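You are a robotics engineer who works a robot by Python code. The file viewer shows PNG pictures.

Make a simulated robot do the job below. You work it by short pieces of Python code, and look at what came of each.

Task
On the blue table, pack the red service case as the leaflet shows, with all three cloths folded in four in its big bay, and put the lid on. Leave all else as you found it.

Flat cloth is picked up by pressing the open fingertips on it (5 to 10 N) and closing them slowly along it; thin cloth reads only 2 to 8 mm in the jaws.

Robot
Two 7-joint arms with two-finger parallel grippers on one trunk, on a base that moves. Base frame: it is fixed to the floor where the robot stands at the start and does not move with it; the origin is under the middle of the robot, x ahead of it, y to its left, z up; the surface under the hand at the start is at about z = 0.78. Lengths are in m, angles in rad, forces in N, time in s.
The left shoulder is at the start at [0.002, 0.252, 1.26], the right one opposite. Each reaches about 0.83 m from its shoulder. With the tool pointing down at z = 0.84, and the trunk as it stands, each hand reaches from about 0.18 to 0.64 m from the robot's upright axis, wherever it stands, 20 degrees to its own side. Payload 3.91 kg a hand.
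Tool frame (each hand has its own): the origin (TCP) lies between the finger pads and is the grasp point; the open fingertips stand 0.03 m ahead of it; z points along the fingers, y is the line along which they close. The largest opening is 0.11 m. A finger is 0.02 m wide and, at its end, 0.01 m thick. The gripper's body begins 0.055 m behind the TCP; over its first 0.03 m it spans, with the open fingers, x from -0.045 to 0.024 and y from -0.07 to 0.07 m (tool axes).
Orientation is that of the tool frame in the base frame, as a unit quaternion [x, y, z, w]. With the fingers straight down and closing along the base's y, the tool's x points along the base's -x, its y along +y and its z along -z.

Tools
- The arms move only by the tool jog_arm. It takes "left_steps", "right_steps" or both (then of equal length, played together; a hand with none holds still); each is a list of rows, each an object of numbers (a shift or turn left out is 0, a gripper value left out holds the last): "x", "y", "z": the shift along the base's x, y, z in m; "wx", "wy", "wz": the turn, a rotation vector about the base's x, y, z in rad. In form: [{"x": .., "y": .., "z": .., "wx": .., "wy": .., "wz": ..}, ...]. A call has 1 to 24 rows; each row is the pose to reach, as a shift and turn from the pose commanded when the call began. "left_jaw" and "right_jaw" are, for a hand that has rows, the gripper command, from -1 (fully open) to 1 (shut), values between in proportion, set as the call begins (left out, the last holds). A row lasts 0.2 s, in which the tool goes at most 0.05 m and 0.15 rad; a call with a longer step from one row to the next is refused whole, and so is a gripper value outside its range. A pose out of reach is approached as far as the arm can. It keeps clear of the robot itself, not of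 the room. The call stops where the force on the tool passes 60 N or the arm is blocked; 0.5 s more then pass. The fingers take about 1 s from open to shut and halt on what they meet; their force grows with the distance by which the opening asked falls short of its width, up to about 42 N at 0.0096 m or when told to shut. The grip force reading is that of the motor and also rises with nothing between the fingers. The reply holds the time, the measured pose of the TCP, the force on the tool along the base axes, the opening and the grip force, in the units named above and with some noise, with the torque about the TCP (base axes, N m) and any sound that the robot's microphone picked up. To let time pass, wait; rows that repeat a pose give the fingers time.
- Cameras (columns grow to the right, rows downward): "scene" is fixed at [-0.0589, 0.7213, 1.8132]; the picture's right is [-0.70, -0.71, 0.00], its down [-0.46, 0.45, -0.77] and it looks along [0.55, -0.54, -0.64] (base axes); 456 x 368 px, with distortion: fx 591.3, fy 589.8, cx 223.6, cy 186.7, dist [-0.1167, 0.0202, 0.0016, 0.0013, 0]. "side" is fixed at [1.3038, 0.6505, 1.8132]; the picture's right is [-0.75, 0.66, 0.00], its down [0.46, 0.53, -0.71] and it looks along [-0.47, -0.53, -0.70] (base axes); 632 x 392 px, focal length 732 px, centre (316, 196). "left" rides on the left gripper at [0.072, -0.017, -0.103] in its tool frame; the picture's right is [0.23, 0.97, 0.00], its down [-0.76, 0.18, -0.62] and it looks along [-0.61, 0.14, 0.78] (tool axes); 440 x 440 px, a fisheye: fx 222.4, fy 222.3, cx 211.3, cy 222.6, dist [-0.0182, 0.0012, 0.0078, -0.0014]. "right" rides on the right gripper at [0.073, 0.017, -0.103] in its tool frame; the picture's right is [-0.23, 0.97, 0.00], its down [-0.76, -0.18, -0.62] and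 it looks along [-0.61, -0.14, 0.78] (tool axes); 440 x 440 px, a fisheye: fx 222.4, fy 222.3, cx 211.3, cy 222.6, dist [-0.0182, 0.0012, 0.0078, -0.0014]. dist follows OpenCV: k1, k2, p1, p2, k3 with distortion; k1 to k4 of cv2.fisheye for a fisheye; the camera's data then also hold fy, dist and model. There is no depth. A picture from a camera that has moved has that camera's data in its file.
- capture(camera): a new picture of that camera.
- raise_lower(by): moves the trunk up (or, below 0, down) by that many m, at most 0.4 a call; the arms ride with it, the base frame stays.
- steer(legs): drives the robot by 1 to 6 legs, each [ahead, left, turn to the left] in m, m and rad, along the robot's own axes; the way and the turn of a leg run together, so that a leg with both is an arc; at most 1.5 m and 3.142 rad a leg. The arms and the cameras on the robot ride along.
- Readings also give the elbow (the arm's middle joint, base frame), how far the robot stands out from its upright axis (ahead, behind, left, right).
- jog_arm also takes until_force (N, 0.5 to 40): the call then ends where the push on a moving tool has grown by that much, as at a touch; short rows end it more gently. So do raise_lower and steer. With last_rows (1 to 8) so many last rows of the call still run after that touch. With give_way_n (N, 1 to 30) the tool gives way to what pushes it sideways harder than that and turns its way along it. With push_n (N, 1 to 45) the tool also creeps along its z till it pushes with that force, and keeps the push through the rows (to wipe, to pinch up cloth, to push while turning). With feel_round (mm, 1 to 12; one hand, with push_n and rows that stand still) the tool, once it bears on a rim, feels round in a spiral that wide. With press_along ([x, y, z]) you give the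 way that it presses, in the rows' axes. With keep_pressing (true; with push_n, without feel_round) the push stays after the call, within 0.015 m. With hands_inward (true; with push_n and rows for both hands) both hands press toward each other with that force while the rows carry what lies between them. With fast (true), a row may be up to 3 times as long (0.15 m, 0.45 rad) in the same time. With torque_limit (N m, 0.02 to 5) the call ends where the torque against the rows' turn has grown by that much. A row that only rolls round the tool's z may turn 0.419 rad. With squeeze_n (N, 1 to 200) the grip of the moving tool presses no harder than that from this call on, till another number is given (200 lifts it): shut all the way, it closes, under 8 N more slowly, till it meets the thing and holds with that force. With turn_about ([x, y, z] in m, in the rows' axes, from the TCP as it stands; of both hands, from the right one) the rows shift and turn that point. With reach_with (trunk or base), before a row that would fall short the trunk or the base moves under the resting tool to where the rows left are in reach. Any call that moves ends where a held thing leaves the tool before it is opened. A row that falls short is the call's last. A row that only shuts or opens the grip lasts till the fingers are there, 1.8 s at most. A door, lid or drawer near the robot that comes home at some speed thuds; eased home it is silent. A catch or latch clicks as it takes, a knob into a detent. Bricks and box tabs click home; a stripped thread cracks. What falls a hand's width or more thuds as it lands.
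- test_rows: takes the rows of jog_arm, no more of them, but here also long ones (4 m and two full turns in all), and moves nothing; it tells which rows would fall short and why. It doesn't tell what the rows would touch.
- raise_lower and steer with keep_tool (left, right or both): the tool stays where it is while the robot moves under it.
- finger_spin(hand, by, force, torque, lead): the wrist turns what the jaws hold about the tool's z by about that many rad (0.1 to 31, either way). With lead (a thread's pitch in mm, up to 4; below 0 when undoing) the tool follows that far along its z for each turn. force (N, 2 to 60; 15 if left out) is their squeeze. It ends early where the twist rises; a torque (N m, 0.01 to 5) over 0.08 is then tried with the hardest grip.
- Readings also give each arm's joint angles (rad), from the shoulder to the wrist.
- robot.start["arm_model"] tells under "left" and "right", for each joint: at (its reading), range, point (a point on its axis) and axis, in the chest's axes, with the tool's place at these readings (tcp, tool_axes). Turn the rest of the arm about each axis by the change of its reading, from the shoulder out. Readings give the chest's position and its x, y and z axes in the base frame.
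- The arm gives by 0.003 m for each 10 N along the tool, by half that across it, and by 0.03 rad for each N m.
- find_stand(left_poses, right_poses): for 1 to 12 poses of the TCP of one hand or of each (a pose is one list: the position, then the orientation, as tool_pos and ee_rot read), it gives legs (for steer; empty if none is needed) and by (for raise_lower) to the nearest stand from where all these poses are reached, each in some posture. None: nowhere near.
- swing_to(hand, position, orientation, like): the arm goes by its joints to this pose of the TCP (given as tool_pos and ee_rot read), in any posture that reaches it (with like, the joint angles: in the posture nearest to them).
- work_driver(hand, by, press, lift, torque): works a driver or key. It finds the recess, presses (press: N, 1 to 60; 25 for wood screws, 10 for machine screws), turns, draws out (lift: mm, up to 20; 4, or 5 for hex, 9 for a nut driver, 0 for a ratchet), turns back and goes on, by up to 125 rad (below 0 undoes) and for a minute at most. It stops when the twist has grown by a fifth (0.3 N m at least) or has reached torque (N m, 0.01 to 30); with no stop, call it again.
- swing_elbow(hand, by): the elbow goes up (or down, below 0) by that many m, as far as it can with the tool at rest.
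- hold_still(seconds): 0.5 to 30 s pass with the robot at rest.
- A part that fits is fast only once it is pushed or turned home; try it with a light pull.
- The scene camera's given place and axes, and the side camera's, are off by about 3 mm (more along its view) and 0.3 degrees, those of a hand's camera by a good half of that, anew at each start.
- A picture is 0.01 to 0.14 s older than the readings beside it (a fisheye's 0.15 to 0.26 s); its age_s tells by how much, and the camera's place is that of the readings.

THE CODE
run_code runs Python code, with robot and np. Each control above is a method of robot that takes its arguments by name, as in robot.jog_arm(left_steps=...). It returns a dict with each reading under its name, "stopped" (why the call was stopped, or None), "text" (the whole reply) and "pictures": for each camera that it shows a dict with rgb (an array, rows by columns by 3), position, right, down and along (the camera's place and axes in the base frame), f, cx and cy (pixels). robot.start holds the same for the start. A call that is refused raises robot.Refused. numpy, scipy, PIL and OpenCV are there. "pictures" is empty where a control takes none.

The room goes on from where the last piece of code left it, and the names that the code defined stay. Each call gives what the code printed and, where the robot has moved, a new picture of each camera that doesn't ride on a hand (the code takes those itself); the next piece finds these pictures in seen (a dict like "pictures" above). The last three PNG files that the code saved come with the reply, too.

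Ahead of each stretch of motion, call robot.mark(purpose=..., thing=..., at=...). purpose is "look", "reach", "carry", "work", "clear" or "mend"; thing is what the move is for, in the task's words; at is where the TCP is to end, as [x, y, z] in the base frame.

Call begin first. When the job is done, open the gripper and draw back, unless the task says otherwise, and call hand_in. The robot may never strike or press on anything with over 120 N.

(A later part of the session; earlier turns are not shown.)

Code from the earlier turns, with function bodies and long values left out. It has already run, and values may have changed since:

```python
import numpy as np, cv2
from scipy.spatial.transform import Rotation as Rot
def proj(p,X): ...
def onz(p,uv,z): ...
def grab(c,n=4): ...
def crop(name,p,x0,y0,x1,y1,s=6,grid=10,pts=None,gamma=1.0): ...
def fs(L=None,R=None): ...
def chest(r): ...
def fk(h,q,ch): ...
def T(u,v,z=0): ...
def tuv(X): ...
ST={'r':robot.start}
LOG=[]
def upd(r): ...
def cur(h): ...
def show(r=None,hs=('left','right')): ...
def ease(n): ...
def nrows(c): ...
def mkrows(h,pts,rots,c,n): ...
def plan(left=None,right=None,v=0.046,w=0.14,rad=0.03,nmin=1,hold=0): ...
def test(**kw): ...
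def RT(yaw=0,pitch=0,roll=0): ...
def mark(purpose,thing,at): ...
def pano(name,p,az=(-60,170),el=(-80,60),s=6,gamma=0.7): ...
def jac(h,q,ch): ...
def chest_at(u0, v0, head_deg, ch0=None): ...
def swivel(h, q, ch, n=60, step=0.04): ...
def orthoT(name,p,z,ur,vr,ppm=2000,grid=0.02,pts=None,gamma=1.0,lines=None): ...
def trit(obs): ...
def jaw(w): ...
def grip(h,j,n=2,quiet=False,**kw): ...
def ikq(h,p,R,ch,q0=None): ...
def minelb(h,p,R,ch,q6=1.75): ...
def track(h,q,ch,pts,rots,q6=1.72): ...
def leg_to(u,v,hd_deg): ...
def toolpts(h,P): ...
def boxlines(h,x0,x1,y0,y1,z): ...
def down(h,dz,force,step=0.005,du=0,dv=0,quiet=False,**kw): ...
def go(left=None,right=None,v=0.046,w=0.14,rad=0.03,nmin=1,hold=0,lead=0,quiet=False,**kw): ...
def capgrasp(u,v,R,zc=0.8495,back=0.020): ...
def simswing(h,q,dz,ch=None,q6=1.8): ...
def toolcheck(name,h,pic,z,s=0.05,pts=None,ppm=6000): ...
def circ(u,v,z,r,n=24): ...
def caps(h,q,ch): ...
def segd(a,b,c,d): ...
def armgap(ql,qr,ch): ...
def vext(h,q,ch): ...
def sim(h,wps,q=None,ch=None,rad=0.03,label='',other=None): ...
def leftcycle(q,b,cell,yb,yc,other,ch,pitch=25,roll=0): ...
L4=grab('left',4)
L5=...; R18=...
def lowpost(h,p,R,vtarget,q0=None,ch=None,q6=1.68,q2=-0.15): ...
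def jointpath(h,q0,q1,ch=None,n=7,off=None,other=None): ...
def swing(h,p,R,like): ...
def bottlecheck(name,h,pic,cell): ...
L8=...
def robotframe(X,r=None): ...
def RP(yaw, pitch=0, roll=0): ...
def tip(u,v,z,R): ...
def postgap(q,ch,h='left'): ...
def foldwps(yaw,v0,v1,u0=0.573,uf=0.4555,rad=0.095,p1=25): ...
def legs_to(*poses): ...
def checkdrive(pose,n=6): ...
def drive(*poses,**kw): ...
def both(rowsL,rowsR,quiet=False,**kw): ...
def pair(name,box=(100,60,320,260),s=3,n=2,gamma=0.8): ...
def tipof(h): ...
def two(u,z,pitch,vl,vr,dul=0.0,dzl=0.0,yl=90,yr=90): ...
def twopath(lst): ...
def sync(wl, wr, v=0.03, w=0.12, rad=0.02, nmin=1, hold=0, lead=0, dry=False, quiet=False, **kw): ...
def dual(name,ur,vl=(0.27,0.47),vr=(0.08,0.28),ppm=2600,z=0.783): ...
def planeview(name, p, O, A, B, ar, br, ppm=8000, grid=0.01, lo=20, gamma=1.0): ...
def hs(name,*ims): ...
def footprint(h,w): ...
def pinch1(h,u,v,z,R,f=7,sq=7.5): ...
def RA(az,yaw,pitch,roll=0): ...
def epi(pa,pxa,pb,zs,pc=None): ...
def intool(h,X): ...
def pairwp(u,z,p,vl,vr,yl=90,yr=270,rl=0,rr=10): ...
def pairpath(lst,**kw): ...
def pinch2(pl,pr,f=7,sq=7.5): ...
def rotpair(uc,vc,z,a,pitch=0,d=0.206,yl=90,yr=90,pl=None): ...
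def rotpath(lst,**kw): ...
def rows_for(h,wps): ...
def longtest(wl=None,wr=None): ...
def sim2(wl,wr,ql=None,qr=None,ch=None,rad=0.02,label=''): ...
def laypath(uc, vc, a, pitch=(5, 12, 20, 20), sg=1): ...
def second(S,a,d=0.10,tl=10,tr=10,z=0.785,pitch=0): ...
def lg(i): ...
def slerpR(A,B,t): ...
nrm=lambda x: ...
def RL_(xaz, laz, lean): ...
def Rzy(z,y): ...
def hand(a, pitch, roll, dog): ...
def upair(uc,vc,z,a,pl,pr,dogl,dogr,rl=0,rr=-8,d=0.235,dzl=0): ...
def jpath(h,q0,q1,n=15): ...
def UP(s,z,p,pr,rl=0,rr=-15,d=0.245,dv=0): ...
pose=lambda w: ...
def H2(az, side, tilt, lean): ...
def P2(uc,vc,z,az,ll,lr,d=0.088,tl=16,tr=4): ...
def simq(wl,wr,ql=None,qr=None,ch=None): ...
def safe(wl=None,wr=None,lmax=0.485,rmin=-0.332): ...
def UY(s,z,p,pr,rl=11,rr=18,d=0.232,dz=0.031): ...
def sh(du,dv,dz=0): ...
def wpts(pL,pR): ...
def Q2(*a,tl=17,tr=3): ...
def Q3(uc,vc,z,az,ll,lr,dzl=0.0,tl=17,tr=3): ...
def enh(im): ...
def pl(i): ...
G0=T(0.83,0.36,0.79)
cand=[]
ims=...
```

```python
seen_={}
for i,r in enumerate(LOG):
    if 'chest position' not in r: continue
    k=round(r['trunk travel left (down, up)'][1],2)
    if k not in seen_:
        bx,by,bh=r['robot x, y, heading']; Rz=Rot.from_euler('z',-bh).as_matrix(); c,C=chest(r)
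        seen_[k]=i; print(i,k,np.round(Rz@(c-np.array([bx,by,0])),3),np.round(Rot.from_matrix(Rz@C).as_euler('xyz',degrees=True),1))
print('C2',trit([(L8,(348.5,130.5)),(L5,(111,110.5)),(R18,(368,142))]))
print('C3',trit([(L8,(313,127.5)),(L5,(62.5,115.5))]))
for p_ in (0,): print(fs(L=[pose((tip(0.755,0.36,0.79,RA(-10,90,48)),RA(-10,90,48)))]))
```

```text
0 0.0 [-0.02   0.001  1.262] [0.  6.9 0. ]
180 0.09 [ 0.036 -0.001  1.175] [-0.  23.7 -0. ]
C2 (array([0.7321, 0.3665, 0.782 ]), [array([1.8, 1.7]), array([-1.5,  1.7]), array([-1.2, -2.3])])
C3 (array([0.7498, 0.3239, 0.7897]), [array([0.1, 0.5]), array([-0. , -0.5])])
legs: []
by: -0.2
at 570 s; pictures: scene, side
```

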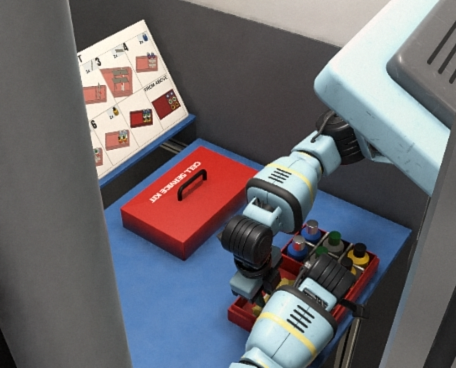

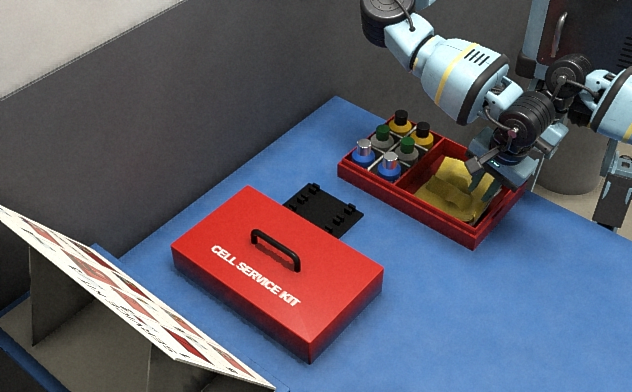

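```python
ch=chest(ST['r']); ql0=np.array(ST['r']['left_joint angles'])
for dz in(-0.05,-0.07,-0.09): qs=simswing('left',ql0,dz)
qs=simswing('left',ql0,-0.075)
pl0,Rl0=cur('left'); pr0,Rr0=cur('right')
A1=RA(-25,20,30); A2=RA(-10,45,42)
wl=[(tip(0.385,0.13,0.868,Rl0),Rl0),(tip(0.47,0.24,0.865,A1),A1),(tip(0.63,0.335,0.865,A2),A2)]
B=RP(180,0,0)
wr=[(tip(0.455,0.0,0.865,slerpR(Rr0,B,0.4)),slerpR(Rr0,B,0.4)),(tip(0.435,-0.02,0.86,slerpR(Rr0,B,0.8)),slerpR(Rr0,B,0.8)),(tip(0.418,-0.022,0.842,B),B)]
ql,qr=sim2(wl,wr,ql=qs)
simq(wl,wr,ql=qs)
sim('right',[(tip(0.447,-0.022,0.806,B),B)],q=qr,other=ql)
```

```text
swing -> [0.234 0.395 1.003] [ 0.8   0.1  -1.43  1.92  0.47 -1.53  1.43]
 swing -> [0.209 0.383 0.983] [ 0.7   0.08 -1.33  1.92  0.4  -1.58  1.32]
 swing -> [0.173 0.361 0.961] [ 0.55  0.03 -1.21  1.92  0.29 -1.64  1.17]
 swing -> [0.199 0.377 0.976] [ 0.65  0.06 -1.3   1.92  0.37 -1.6   1.28]
 gap 0.020 (3, 2, 0.16)
    left elb v[0.377,0.528] end [0.207 0.494 1.021] err 0.0000 mg j6 0.41 q [ 0.78  0.39 -0.85  1.47  0.45 -0.98  1.19] post -0.004
    right elb v[-0.319,-0.197] end [ 0.387 -0.319  1.14 ] err 0.0000 mg j6 0.36 q [ 1.2   0.82 -1.66  2.1   1.04 -1.36 -1.59] 
L [ 0.67  0.29 -1.19  2.04  0.5  -1.55  1.18] [0.19 0.45 0.99] 0.000 | R [ 1.3   0.65 -1.64  1.92  1.19 -1.55 -1.61] [ 0.42 -0.26  1.15] 0.000 gap 0.028
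L [ 0.76  0.53 -1.12  1.96  0.53 -1.29  0.9 ] [0.18 0.53 1.02] 0.000 | R [ 1.25  0.79 -1.64  2.06  1.12 -1.44 -1.61] [ 0.4  -0.31  1.15] 0.000 gap 0.112
L [ 0.78  0.39 -0.85  1.47  0.45 -0.98  1.19] [0.21 0.49 1.02] 0.000 | R [ 1.2   0.82 -1.66  2.1   1.04 -1.36 -1.59] [ 0.39 -0.32  1.14] 0.000 gap 0.229
 right elb v[-0.319,-0.307] u[0.39,0.39] zmin 1.13 end [ 0.389 -0.307  1.128] err 0.0000 mg j4 0.41 gap 0.222 vext[-0.384,0.061] q [ 1.17  0.78 -1.67  1.93  1.04 -1.28 -1.68]
at 570 s; pictures: none, as the robot has not moved
```

```python
sw=swivel('left',ql0,ch,n=70)
for q,e in sw[::5]:
    if e[2]<1.06: print(np.round(q,2),np.round(e,3))
for dz in(-0.105,-0.12):
    qs=simswing('left',ql0,dz,q6=1.9)
    for A1,A2,P1 in((RA(-15,10,35),RA(-10,45,42),(0.49,0.22,0.865)),(RA(0,0,35),RA(0,30,42),(0.51,0.22,0.865)),(RA(10,0,38),RA(5,20,42),(0.51,0.22,0.865))):
        wl=[(tip(0.39,0.125,0.865,RA(-15,10,28)),RA(-15,10,28)),(tip(*P1,A1),A1),(tip(0.63,0.335,0.865,A2),A2)]
        sim2(wl,wr,ql=qs)
```

```text
[ 0.98  0.11 -1.58  1.92  0.57 -1.44  1.59] [0.271 0.406 1.041]
[ 0.87  0.1  -1.49  1.92  0.51 -1.5   1.49] [0.248 0.4   1.017]
[ 0.76  0.09 -1.39  1.92  0.44 -1.56  1.39] [0.224 0.391 0.995]
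[ 0.65  0.06 -1.3   1.92  0.37 -1.6   1.28] [0.199 0.377 0.976]
[ 0.55  0.03 -1.21  1.92  0.29 -1.64  1.17] [0.173 0.361 0.961]
[ 0.45 -0.01 -1.12  1.92  0.2  -1.67  1.05] [0.148 0.342 0.949]
[ 0.35 -0.06 -1.04  1.92  0.12 -1.69  0.94] [0.123 0.321 0.942]
[ 0.26 -0.12 -0.96  1.92  0.03 -1.7   0.82] [0.099 0.297 0.938]
[ 0.17 -0.19 -0.89  1.92 -0.06 -1.69  0.7 ] [0.076 0.272 0.939]
[ 0.08 -0.26 -0.82  1.92 -0.15 -1.68  0.58] [0.055 0.245 0.944]
[ 0.   -0.34 -0.76  1.92 -0.24 -1.66  0.46] [0.036 0.217 0.953]
 swing -> [0.143 0.338 0.947] [ 0.43 -0.02 -1.1   1.92  0.19 -1.67  1.03]
 gap 0.021 (5, 5, 0.05)
    left elb v[0.338,0.474] end [0.194 0.459 0.994] err 0.0000 mg j6 0.33 q [ 0.67  0.27 -0.63  1.47  0.37 -1.05  1.01] post 0.014
    right elb v[-0.319,-0.197] end [ 0.387 -0.319  1.14 ] err 0.0000 mg j6 0.36 q [ 1.2   0.82 -1.66  2.1   1.04 -1.36 -1.59] 
 gap 0.018 (3, 3, 0.44)
    left elb v[0.338,0.457] end [0.2   0.455 0.996] err 0.0000 mg j6 0.33 q [ 0.69  0.26 -0.71  1.48  0.22 -1.1   1.03] post 0.035
    right elb v[-0.319,-0.197] end [ 0.387 -0.319  1.14 ] err 0.0000 mg j6 0.36 q [ 1.2   0.82 -1.66  2.1   1.04 -1.36 -1.59] 
 gap 0.014 (3, 3, 0.44)
    left elb v[0.338,0.457] end [0.207 0.457 1.002] err 0.0000 mg j6 0.33 q [ 0.72  0.27 -0.78  1.47  0.17 -1.13  1.01] post 0.041
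    right elb v[-0.319,-0.197] end [ 0.387 -0.319  1.14 ] err 0.0000 mg j6 0.36 q [ 1.2   0.82 -1.66  2.1   1.04 -1.36 -1.59] 
 swing -> [0.104 0.302 0.938] [ 0.28 -0.11 -0.98  1.92  0.05 -1.69  0.84]
 gap 0.021 (5, 5, 0.05)
    left elb v[0.302,0.434] end [0.186 0.417 0.976] err 0.0000 mg j2 0.29 q [ 0.59  0.14 -0.43  1.47  0.28 -1.1   0.83] post 0.027
    right elb v[-0.319,-0.197] end [ 0.387 -0.319  1.14 ] err 0.0000 mg j6 0.36 q [ 1.2   0.82 -1.66  2.1   1.04 -1.36 -1.59] 
 gap 0.018 (3, 3, 0.44)
    left elb v[0.302,0.417] end [0.19  0.417 0.977] err 0.0000 mg j2 0.29 q [ 0.6   0.14 -0.52  1.48  0.13 -1.13  0.85] post 0.052
    right elb v[-0.319,-0.197] end [ 0.387 -0.319  1.14 ] err 0.0000 mg j6 0.36 q [ 1.2   0.82 -1.66  2.1   1.04 -1.36 -1.59] 
 gap 0.014 (3, 3, 0.44)
    left elb v[0.302,0.422] end [0.195 0.422 0.982] err 0.0000 mg j2 0.29 q [ 0.63  0.16 -0.59  1.47  0.08 -1.15  0.84] post 0.057
    right elb v[-0.319,-0.197] end [ 0.387 -0.319  1.14 ] err 0.0000 mg j6 0.36 q [ 1.2   0.82 -1.66  2.1   1.04 -1.36 -1.59]
at 570 s; pictures: none, as the robot has not moved
```

```python
A0=RA(-15,10,28); A1=RA(-8,8,35); A2=RA(-8,40,42)
wl=[(tip(0.39,0.125,0.868,A0),A0),(tip(0.50,0.225,0.868,A1),A1),(tip(0.63,0.335,0.865,A2),A2)]
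mark('reach','green cloth',wl[-1][0])
r=upd(robot.swing_elbow(hand='left',by=-0.112)); show(r,['left'])
pr0,Rr0=cur('right'); B=RP(180,0,-3)
wr=[(tip(0.458,0.005,0.865,slerpR(Rr0,B,0.3)),slerpR(Rr0,B,0.3)),(tip(0.44,-0.02,0.86,slerpR(Rr0,B,0.8)),slerpR(Rr0,B,0.8)),(tip(0.42,-0.022,0.843,B),B)]
sim2(wl,wr)
if safe(wl,wr) and tuv(r['left_elbow'])[1]<0.335:
    sync(wl,wr,v=0.035,left_jaw=jaw(0.03),right_jaw=jaw(0.04))
pl_=grab('left'); pr_=grab('right'); sd=grab('side')
G1=pl_
hs('b.png',cv2.resize(pl_['rgb'],None,fx=1.9,fy=1.9,interpolation=cv2.INTER_CUBIC),crop(None,pr_,90,40,330,280,s=3.2,gamma=0.8,grid=20))
hs('a.png',crop(None,sd,390,130,520,245,s=6),orthoT(None,pr_,0.82,(0.32,0.52),(-0.11,0.09),ppm=3400,gamma=0.9,lines=footprint('right',0.04)))
```

```text
t 571.9 stopped: None | base [0.0579, 0.1132, 0.367] chest [0.0408, 0.1053, 1.2622] trunk [-0.514, 0.0]
  left uvz [0.3536 0.0498 0.8935] zdir [ 0.292 -0.267 -0.919] yaw -0.2 F [ 0.6 -0.2  0.3] w 0.0201 gf 0.0 elb [0.16  0.351 0.954] q [ 0.49  0.01 -1.16  1.92  0.24 -1.66  1.1 ]
  >> stops so far: 3
 gap 0.021 (3, 3, 0.44)
    left elb v[0.352,0.481] end [0.2   0.474 1.005] err 0.0000 mg j6 0.34 q [ 0.71  0.32 -0.74  1.47  0.38 -1.03  1.06] post 0.019
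    right elb v[-0.308,-0.197] end [ 0.394 -0.308  1.14 ] err 0.0000 mg j6 0.36 q [ 1.22  0.79 -1.67  2.08  1.05 -1.42 -1.57] 
guard L elbow 0.481 ext 0.546 post 0.019 q6 1.67 q7 1.10
guard R elbow -0.308 q6 1.65 q7 1.61
at 572 s; pictures: scene, side, b.png, a.png
```

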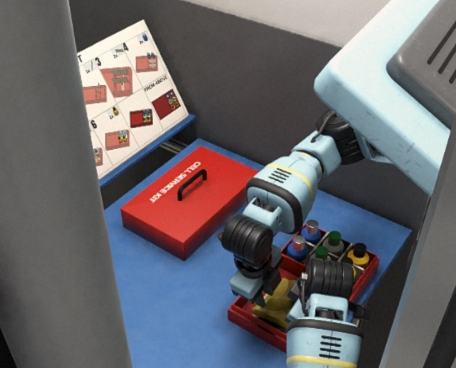

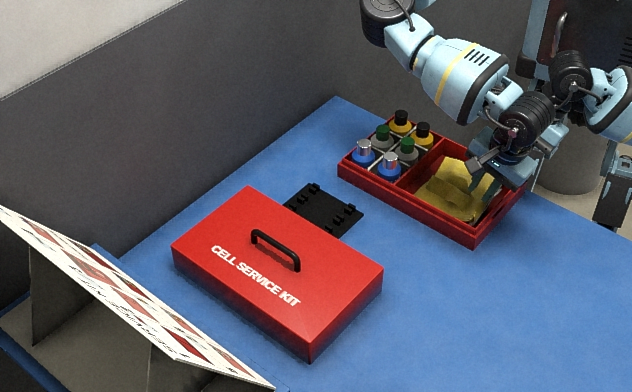

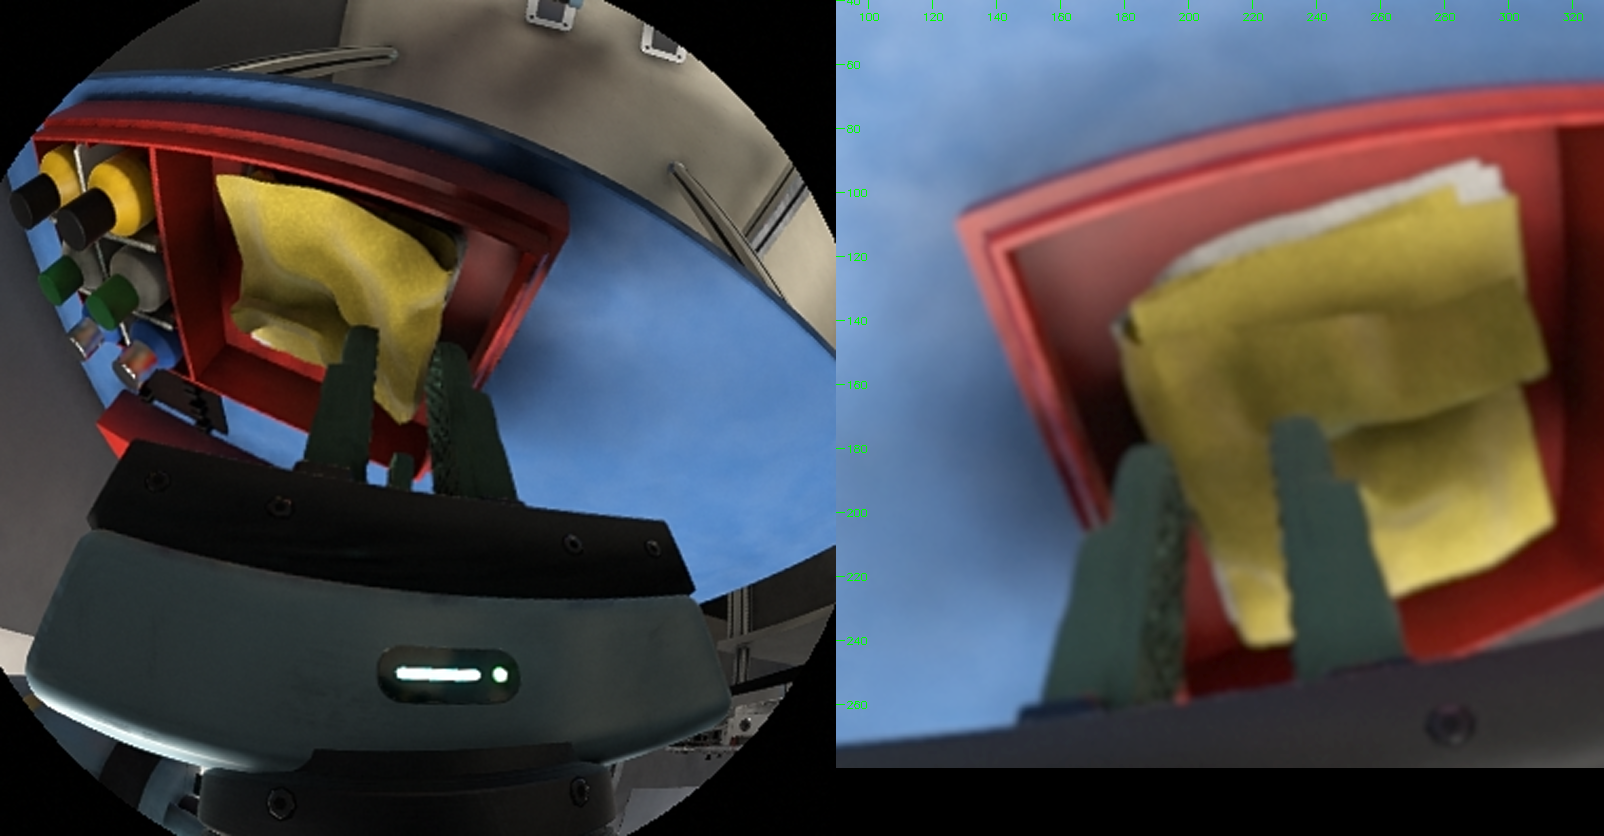

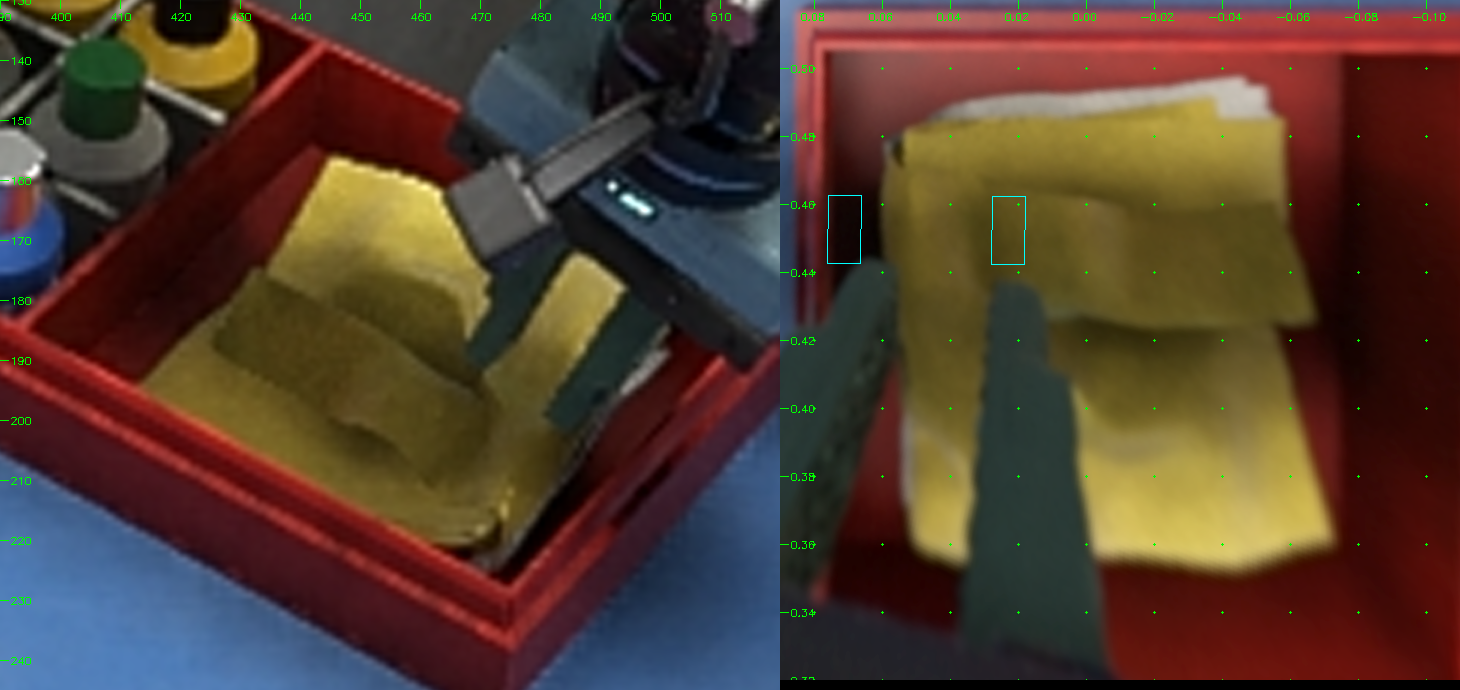

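```python
for A0,P0,A1,P1,A2,P2_ in((RA(-25,25,26),(0.385,0.11,0.865),RA(0,0,30),(0.51,0.19,0.865),RA(5,25,40),(0.64,0.31,0.86)),
                        (RA(-25,25,26),(0.385,0.11,0.865),RA(-5,-10,26),(0.51,0.19,0.865),RA(5,0,40),(0.64,0.31,0.86)),
                        (RA(-25,25,26),(0.385,0.11,0.865),RA(-5,20,26),(0.51,0.19,0.865),RA(10,40,40),(0.64,0.32,0.86))):
    wl=[(tip(*P0,A0),A0),(tip(*P1,A1),A1),(tip(*P2_,A2),A2)]
    ql,qr=sim2(wl,wr); safe(wl,wr)
```

```text
gap -0.003 (3, 3, 0.49)
    left elb v[0.352,0.441] end [0.225 0.438 1.008] err 0.0000 mg j6 0.35 q [ 0.77  0.21 -0.82  1.39  0.17 -1.15  1.11] post 0.052
    right elb v[-0.308,-0.197] end [ 0.394 -0.308  1.14 ] err 0.0000 mg j6 0.36 q [ 1.22  0.79 -1.67  2.08  1.05 -1.42 -1.57] 
guard L elbow 0.441 ext 0.506 post 0.052 q6 1.66 q7 1.11
guard R elbow -0.308 q6 1.65 q7 1.61
 gap -0.001 (3, 3, 0.49)
    left elb v[0.352,0.458] end [0.235 0.457 1.024] err 0.0000 mg j6 0.35 q [ 0.84  0.26 -0.95  1.39  0.24 -1.13  0.78] post 0.047
    right elb v[-0.308,-0.197] end [ 0.394 -0.308  1.14 ] err 0.0000 mg j6 0.36 q [ 1.22  0.79 -1.67  2.08  1.05 -1.42 -1.57] 
guard L elbow 0.458 ext 0.523 post 0.047 q6 1.66 q7 1.10
guard R elbow -0.308 q6 1.65 q7 1.61
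 gap -0.002 (3, 3, 0.44)
    left elb v[0.352,0.423] end [0.219 0.419 0.998] err 0.0000 mg j6 0.35 q [ 0.72  0.15 -0.71  1.38  0.06 -1.19  1.37] post 0.057
    right elb v[-0.308,-0.197] end [ 0.394 -0.308  1.14 ] err 0.0000 mg j6 0.36 q [ 1.22  0.79 -1.67  2.08  1.05 -1.42 -1.57] 
guard L elbow 0.423 ext 0.488 post 0.057 q6 1.66 q7 1.36
guard R elbow -0.308 q6 1.65 q7 1.61
at 572 s; pictures: none, as the robot has not moved
```

```python
A0=RA(-25,28,25); A1=RA(-3,28,27); A2=RA(10,40,40)
wl=[(tip(0.375,0.125,0.865,A0),A0),(tip(0.49,0.228,0.865,A1),A1),(tip(0.64,0.325,0.86,A2),A2)]
wr=[(tip(0.458,-0.015,0.865,slerpR(Rr0,B,0.7)),slerpR(Rr0,B,0.7)),(tip(0.44,-0.022,0.86,B),B),(tip(0.42,-0.022,0.843,B),B)]
sim2(wl,wr); ok=safe(wl,wr,lmax=0.465); sync(wl,wr,v=0.035,dry=True)
```

```text
gap 0.024 (5, 5, 0.0)
    left elb v[0.352,0.436] end [0.219 0.422 0.998] err 0.0000 mg j6 0.34 q [ 0.72  0.15 -0.71  1.38  0.07 -1.19  1.37] post 0.041
    right elb v[-0.308,-0.197] end [ 0.394 -0.308  1.139] err 0.0000 mg j6 0.36 q [ 1.22  0.79 -1.67  2.08  1.05 -1.42 -1.57] 
guard L elbow 0.436 ext 0.501 post 0.041 q6 1.67 q7 1.36
guard R elbow -0.308 q6 1.65 q7 1.64
13 rows every row is in reach
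at 572 s; pictures: scene, side
```

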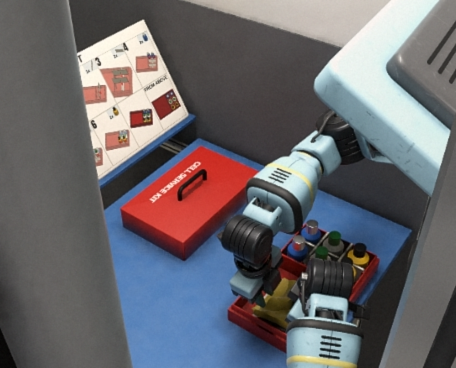

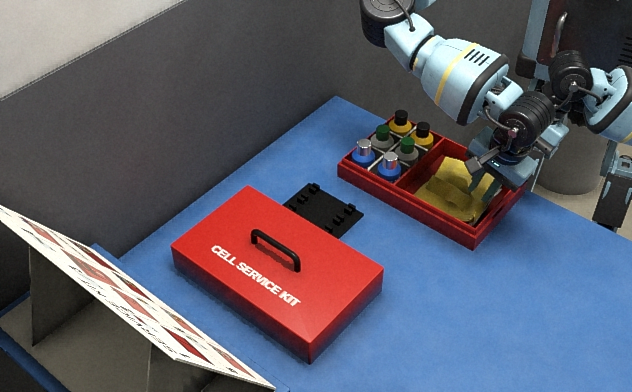

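```python
mark('reach','green cloth',wl[-1][0])
if ok: sync(wl,wr,v=0.035,left_jaw=jaw(0.03),right_jaw=jaw(0.04))
pl_=grab('left'); pr_=grab('right'); sd=grab('side')
G1=pl_
hs('b.png',cv2.resize(pl_['rgb'],None,fx=1.9,fy=1.9,interpolation=cv2.INTER_CUBIC),crop(None,pr_,90,40,330,280,s=3.2,gamma=0.8,grid=20))
hs('a.png',crop(None,sd,390,130,520,245,s=6),orthoT(None,pr_,0.82,(0.32,0.52),(-0.11,0.09),ppm=3400,gamma=0.9,lines=footprint('right',0.04)))
```

```text
13 rows every row is in reach
t 574.9 stopped: None | base [0.0579, 0.1132, 0.367] chest [0.0407, 0.1054, 1.2625] trunk [-0.514, 0.0]
  left uvz [0.6214 0.3216 0.8825] zdir [ 0.63   0.115 -0.768] yaw 43.3 F [ 0.1 -0.2  0.6] w 0.0301 gf 0.1 elb [0.219 0.417 0.997] q [ 0.71  0.14 -0.69  1.37  0.06 -1.19  1.36]
  right uvz [ 0.4197 -0.0196  0.8721] zdir [-0.001 -0.06  -0.998] yaw 180.0 F [-0.3 -0.5 -0.1] w 0.04 gf 0.1 elb [ 0.396 -0.305  1.141] q [ 1.22  0.78 -1.69  2.07  1.06 -1.42 -1.56]
  >> left joints allow a turn about the tool's z of: [5.76, -1.396]
  >> right joints allow a turn about the tool's z of: [5.061, -1.571]
  >> stops so far: 3
at 575 s; pictures: scene, side, b.png, a.png
```

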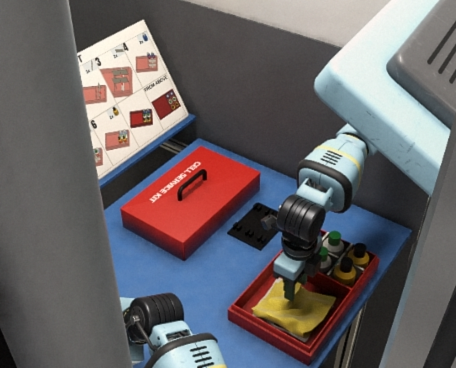

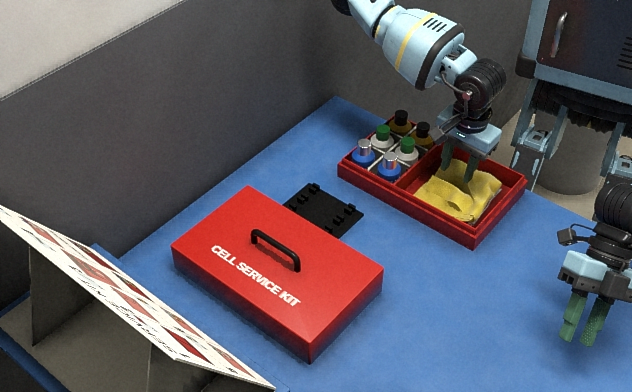

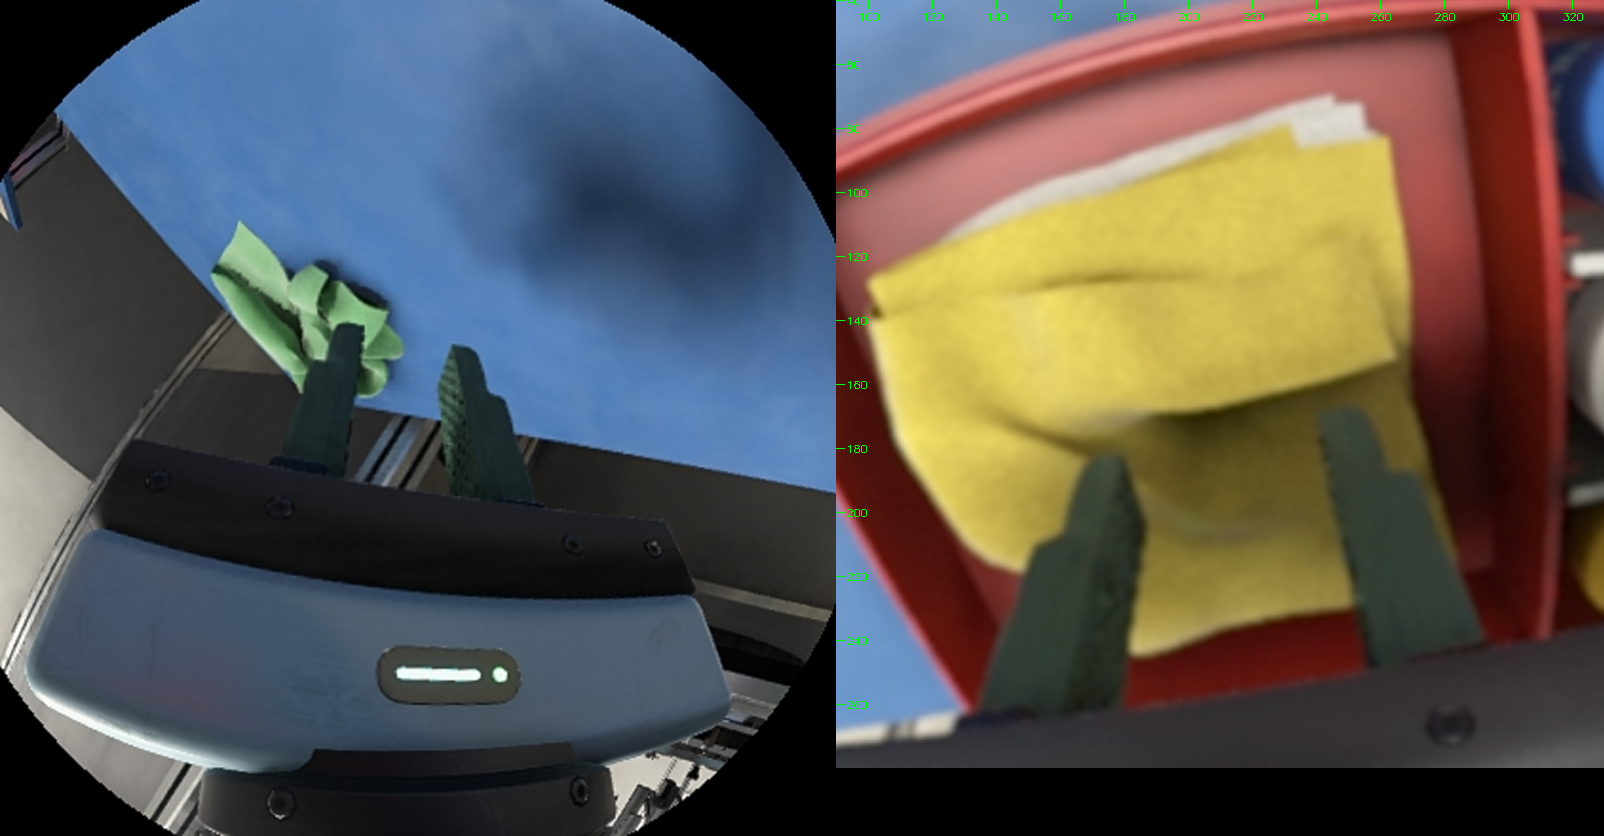

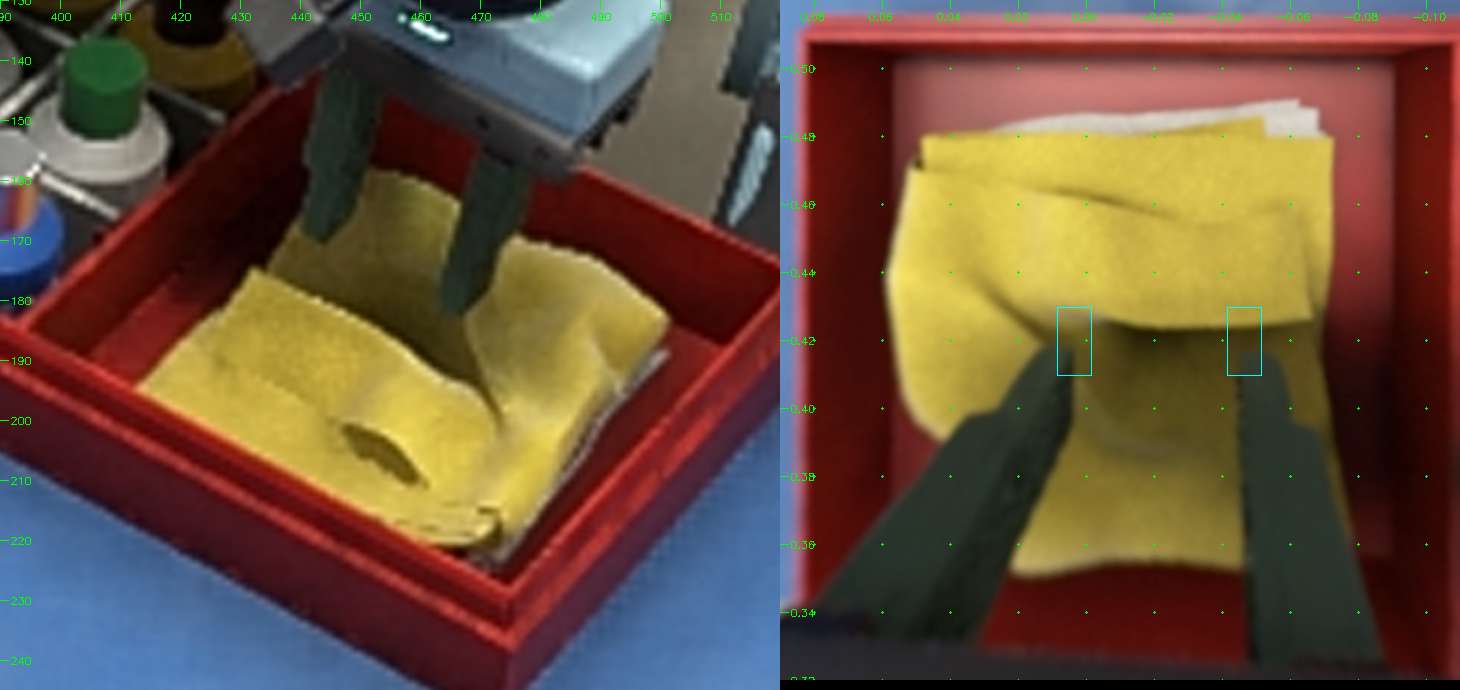

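```python
B=RP(180,0,-2)
wr=[(tip(0.411,-0.024,0.83,B),B),(tip(0.413,-0.024,0.819,B),B),(tip(0.436,-0.024,0.815,B),B),(tip(0.448,-0.024,0.809,B),B)]
mark('work','yellow cloth',wr[-1][0])
if safe(None,wr): go(right=wr,v=0.007,rad=0.006,until_force=5)
pr_=grab('right'); sd=grab('side')
hs('a.png',crop(None,sd,390,130,520,245,s=6),orthoT(None,pr_,0.808,(0.32,0.52),(-0.11,0.09),ppm=3400,gamma=0.9,lines=footprint('right',0.04)))
```

```text
guard R elbow -0.311 q6 1.42 q7 1.67
t 578.0 stopped: None | base [0.0579, 0.1132, 0.367] chest [0.0406, 0.1054, 1.2625] trunk [-0.514, 0.0]
  right uvz [ 0.4483 -0.0231  0.8393] zdir [-0.003 -0.032 -0.999] yaw -179.9 F [-0.6 -0.4  0. ] w 0.04 gf 0.1 elb [ 0.393 -0.303  1.131] q [ 1.19  0.77 -1.69  1.93  1.05 -1.31 -1.68]
  >> right joints allow a turn about the tool's z of: [5.76, -1.396]
  >> stops so far: 3
at 578 s; pictures: scene, side, a.png
```

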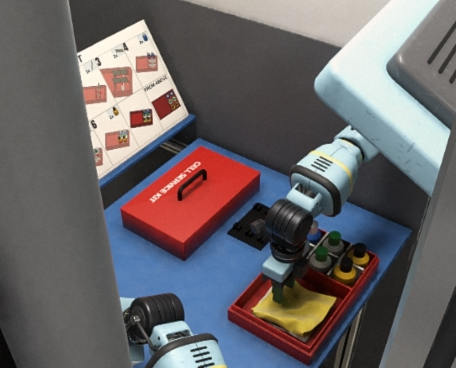

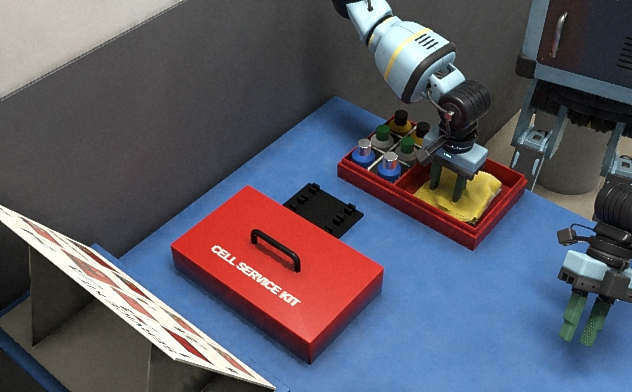

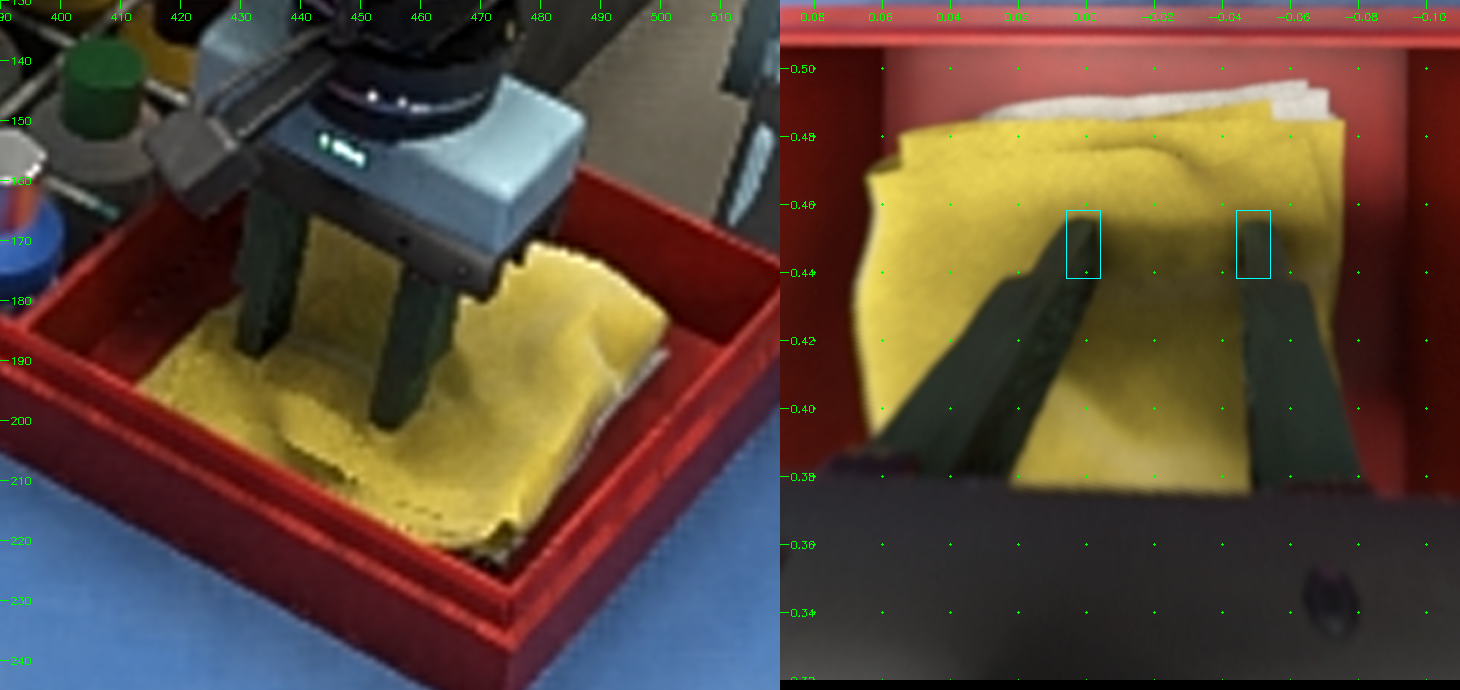

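```python
G1=grab('left',8)
hs('a.png',crop(None,G1,105,105,225,225,s=7))
CH9=chest(LOG[180]); CH0=chest(ST['r'])
pr0,Rr0=cur('right')
for W,PW in((RA(45,0,60),(0.56,0.08,0.96)),(RA(40,0,55),(0.58,0.08,0.95)),(RA(45,0,62),(0.60,0.10,0.96))):
    M1=RA(10,120,15); M2=RA(30,60,35)
    wr=[(tip(0.454,-0.024,0.804,B),B),(tip(0.456,-0.022,0.86,B),B),(tip(0.51,0.02,0.91,M1),M1),(tip(0.56,0.06,0.94,M2),M2),(tip(*PW,W),W)]
    q=sim('right',wr)
    q9,err=ikq('right',*wr[-1],CH9,q); print('   low trunk',np.round(q9,2),np.round(tuv(fk('right',q9,CH9)[2][3]),3),err)
```

```text
right elb v[-0.338,-0.301] u[0.30,0.40] zmin 1.05 end [ 0.302 -0.337  1.049] err 0.0000 mg j4 0.39 gap 0.124 vext[-0.403,0.109] q [ 0.6   0.81 -0.92  2.13  0.31 -0.78  0.66]
   low trunk [ 0.9   0.85 -0.76  2.45  0.43 -1.09  0.67] [ 0.356 -0.338  0.969] 8.064322670671826e-13
 right elb v[-0.321,-0.301] u[0.32,0.40] zmin 1.05 end [ 0.319 -0.318  1.047] err 0.0000 mg j4 0.44 gap 0.126 vext[-0.386,0.110] q [ 0.67  0.75 -0.94  2.07  0.33 -0.92  0.69]
   low trunk [ 0.97  0.77 -0.78  2.38  0.44 -1.24  0.69] [ 0.374 -0.315  0.964] 8.36433238423224e-13
 right elb v[-0.319,-0.301] u[0.32,0.40] zmin 1.04 end [ 0.318 -0.309  1.04 ] err 0.0000 mg j4 0.45 gap 0.118 vext[-0.384,0.129] q [ 0.65  0.71 -0.9   1.98  0.35 -0.72  0.57]
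   low trunk [ 0.95  0.76 -0.75  2.31  0.45 -1.04  0.59] [ 0.37  -0.312  0.957] 1.024492256699148e-12
at 578 s; pictures: a.png
```

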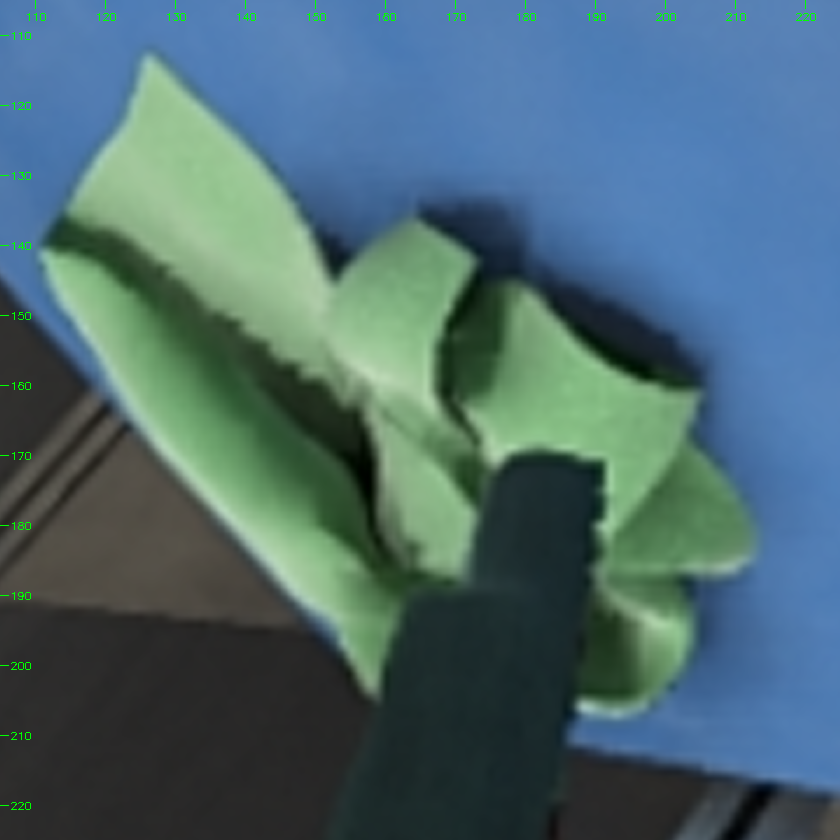

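```python
print('C2',trit([(G1,(205,161)),(L8,(348.5,130.5)),(L5,(111,110.5))]),trit([(G1,(205,161)),(L5,(111,110.5))]),trit([(G1,(205,161)),(L8,(348.5,130.5))]))
print('C3',trit([(G1,(173,142)),(L8,(313,127.5)),(L5,(62.5,115.5))]))
print('C1',trit([(G1,(126,112.5)),(L4,proj(L4,T(0.815,0.268,0.782))[0])]), tuv(onz(G1,[(126,112.5)],0.782)))
print('curl',trit([(G1,(179,145.5)),(L5,(79,116))]))
for px in((186,151),(192,157),(198,159.5)):
    print(px); epi(G1,px,L5,[0.785,0.79,0.795,0.80,0.805],L8)
hs('a.png',crop(None,L5,55,95,135,175,s=8,grid=5),crop(None,L8,285,110,365,190,s=8,grid=5))
hs('b.png',crop(None,G1,155,125,220,190,s=10,grid=5),crop(None,L4,*(np.round(proj(L4,T(0.755,0.35,0.79))[0])+np.array([[-35,-35],[35,35]])).ravel(),s=9,grid=5))
```

```text
C2 (array([0.7337, 0.366 , 0.779 ]), [array([1.2, 0.1]), array([-0.3,  0.6]), array([-1.1,  0.2])]) (array([0.7365, 0.3667, 0.7772]), [array([ 0.6, -0.3]), array([-0.4,  0.9])]) (array([0.7319, 0.3635, 0.7817]), [array([-0. , -0.1]), array([0.1, 0.1])])
C3 (array([0.75  , 0.3234, 0.7904]), [array([ 1. , -0.1]), array([-0.2,  0.9]), array([-0.8,  0.1])])
C1 (array([0.826 , 0.2633, 0.7754]), [array([ 0.5, -0.2]), array([-0.4,  0.5])]) [[0.8152 0.2624 0.782 ]]
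curl (array([0.7628, 0.3368, 0.7775]), [array([ 0.9, -0.6]), array([-0.5,  1.3])])
(186, 151)
    [0.749 0.343 0.785] [ 82. 117.] [326. 133.]
    [0.741 0.34  0.79 ] [ 78. 115.] [330. 130.]
    [0.734 0.336 0.795] [ 73. 113.] [334. 127.]
    [0.727 0.333 0.8  ] [ 67. 111.] [338. 124.]
    [0.719 0.33  0.805] [ 62. 109.] [342. 120.]
(192, 157)
    [0.745 0.353 0.785] [ 92. 118.] [335. 136.]
    [0.738 0.35  0.79 ] [ 88. 116.] [338. 133.]
    [0.731 0.346 0.795] [ 83. 115.] [342. 130.]
    [0.724 0.342 0.8  ] [ 77. 113.] [346. 127.]
    [0.717 0.339 0.805] [ 72. 111.] [351. 123.]
(198, 159.5)
    [0.738 0.358 0.785] [ 98. 115.] [343. 133.]
    [0.731 0.354 0.79 ] [ 94. 113.] [346. 131.]
    [0.724 0.35  0.795] [ 89. 111.] [350. 128.]
    [0.717 0.347 0.8  ] [ 83. 109.] [354. 125.]
    [0.71  0.343 0.805] [ 77. 107.] [358. 121.]
at 578 s; pictures: a.png, b.png
```

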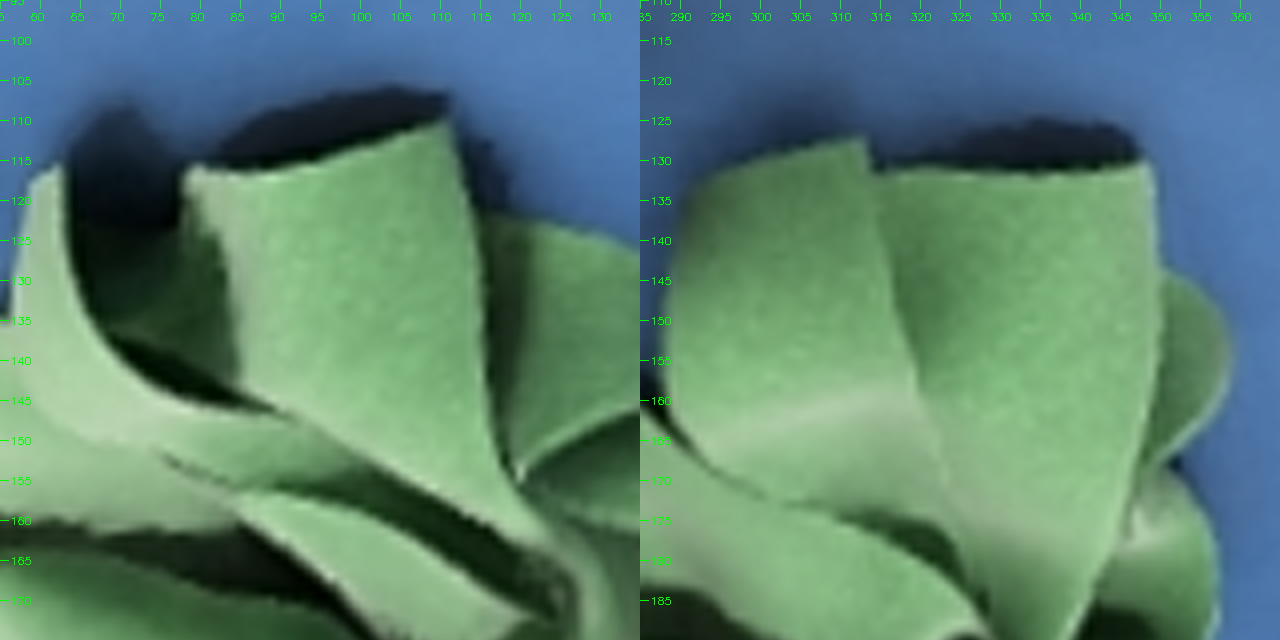

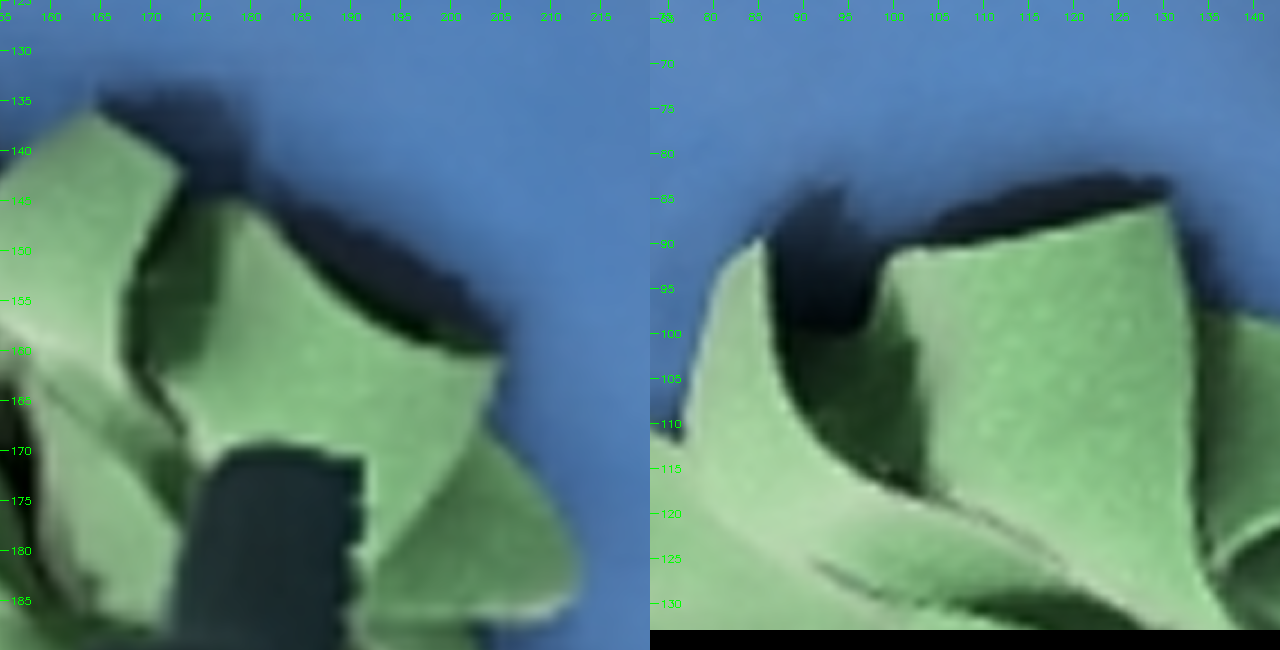

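```python
def curve3(pa,ptsa,pb,ptsb,zs=np.arange(0.775,0.85,0.0005)):
    B_=np.array(ptsb,float); t=np.linspace(0,len(B_)-1,300); Bc=np.c_[np.interp(t,range(len(B_)),B_[:,0]),np.interp(t,range(len(B_)),B_[:,1])]
    out=[]
    for px in ptsa:
        X=np.array([onz(pa,[px],z)[0] for z in zs]); uv=proj(pb,X); d=np.linalg.norm(uv[:,None]-Bc[None],axis=2).min(1); i=d.argmin()
        out.append(tuv(X[i])); print(px,np.round(tuv(X[i]),4),'%.1f'%d[i])
    return np.array(out)
EA=curve3(L5,[(62.5,115.5),(63,125),(65,133),(70,141),(77,145),(88,146.5)],L8,[(313,127.5),(316,145),(320,160),(323,172),(326,182)])
EA2=curve3(G1,[(173,142),(170,147),(167.5,153),(167,158),(169,163)],L5,[(62.5,115.5),(63,125),(65,133),(70,141),(77,145),(88,146.5)])
print('edge B end',trit([(G1,(164.5,136)),(L4,(81,93))]),trit([(G1,(164.5,136)),(L8,(293,131))]))
print('curl',trit([(G1,(179,145.5)),(L4,(100,91)),(L5,(79,116))]))
```

```text
(62.5, 115.5) [0.7501 0.3241 0.79  ] 0.1
(63, 125) [0.7547 0.3282 0.7965] 0.1
(65, 133) [0.7595 0.3328 0.801 ] 0.1
(70, 141) [0.7645 0.3402 0.8045] 0.4
(77, 145) [0.7703 0.3476 0.803 ] 0.1
(88, 146.5) [0.7779 0.3581 0.7965] 0.1
(173, 142) [0.7542 0.324  0.789 ] 0.2
(170, 147) [0.7577 0.3271 0.7945] 0.2
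(167.5, 153) [0.7636 0.3323 0.799 ] 0.1
(167, 158) [0.7679 0.3381 0.8015] 0.1
(169, 163) [0.7818 0.3507 0.796 ] 0.1
edge B end (array([0.7721, 0.316 , 0.7825]), [array([-0.1,  0. ]), array([ 0., -0.])]) (array([0.7677, 0.3138, 0.7845]), [array([-0.1, -0.8]), array([0.7, 0.8])])
curl (array([0.7629, 0.3367, 0.7776]), [array([ 0.8, -0.6]), array([ 0.2, -0.1]), array([-0.6,  1.4])])
at 578 s; pictures: none, as the robot has not moved
```

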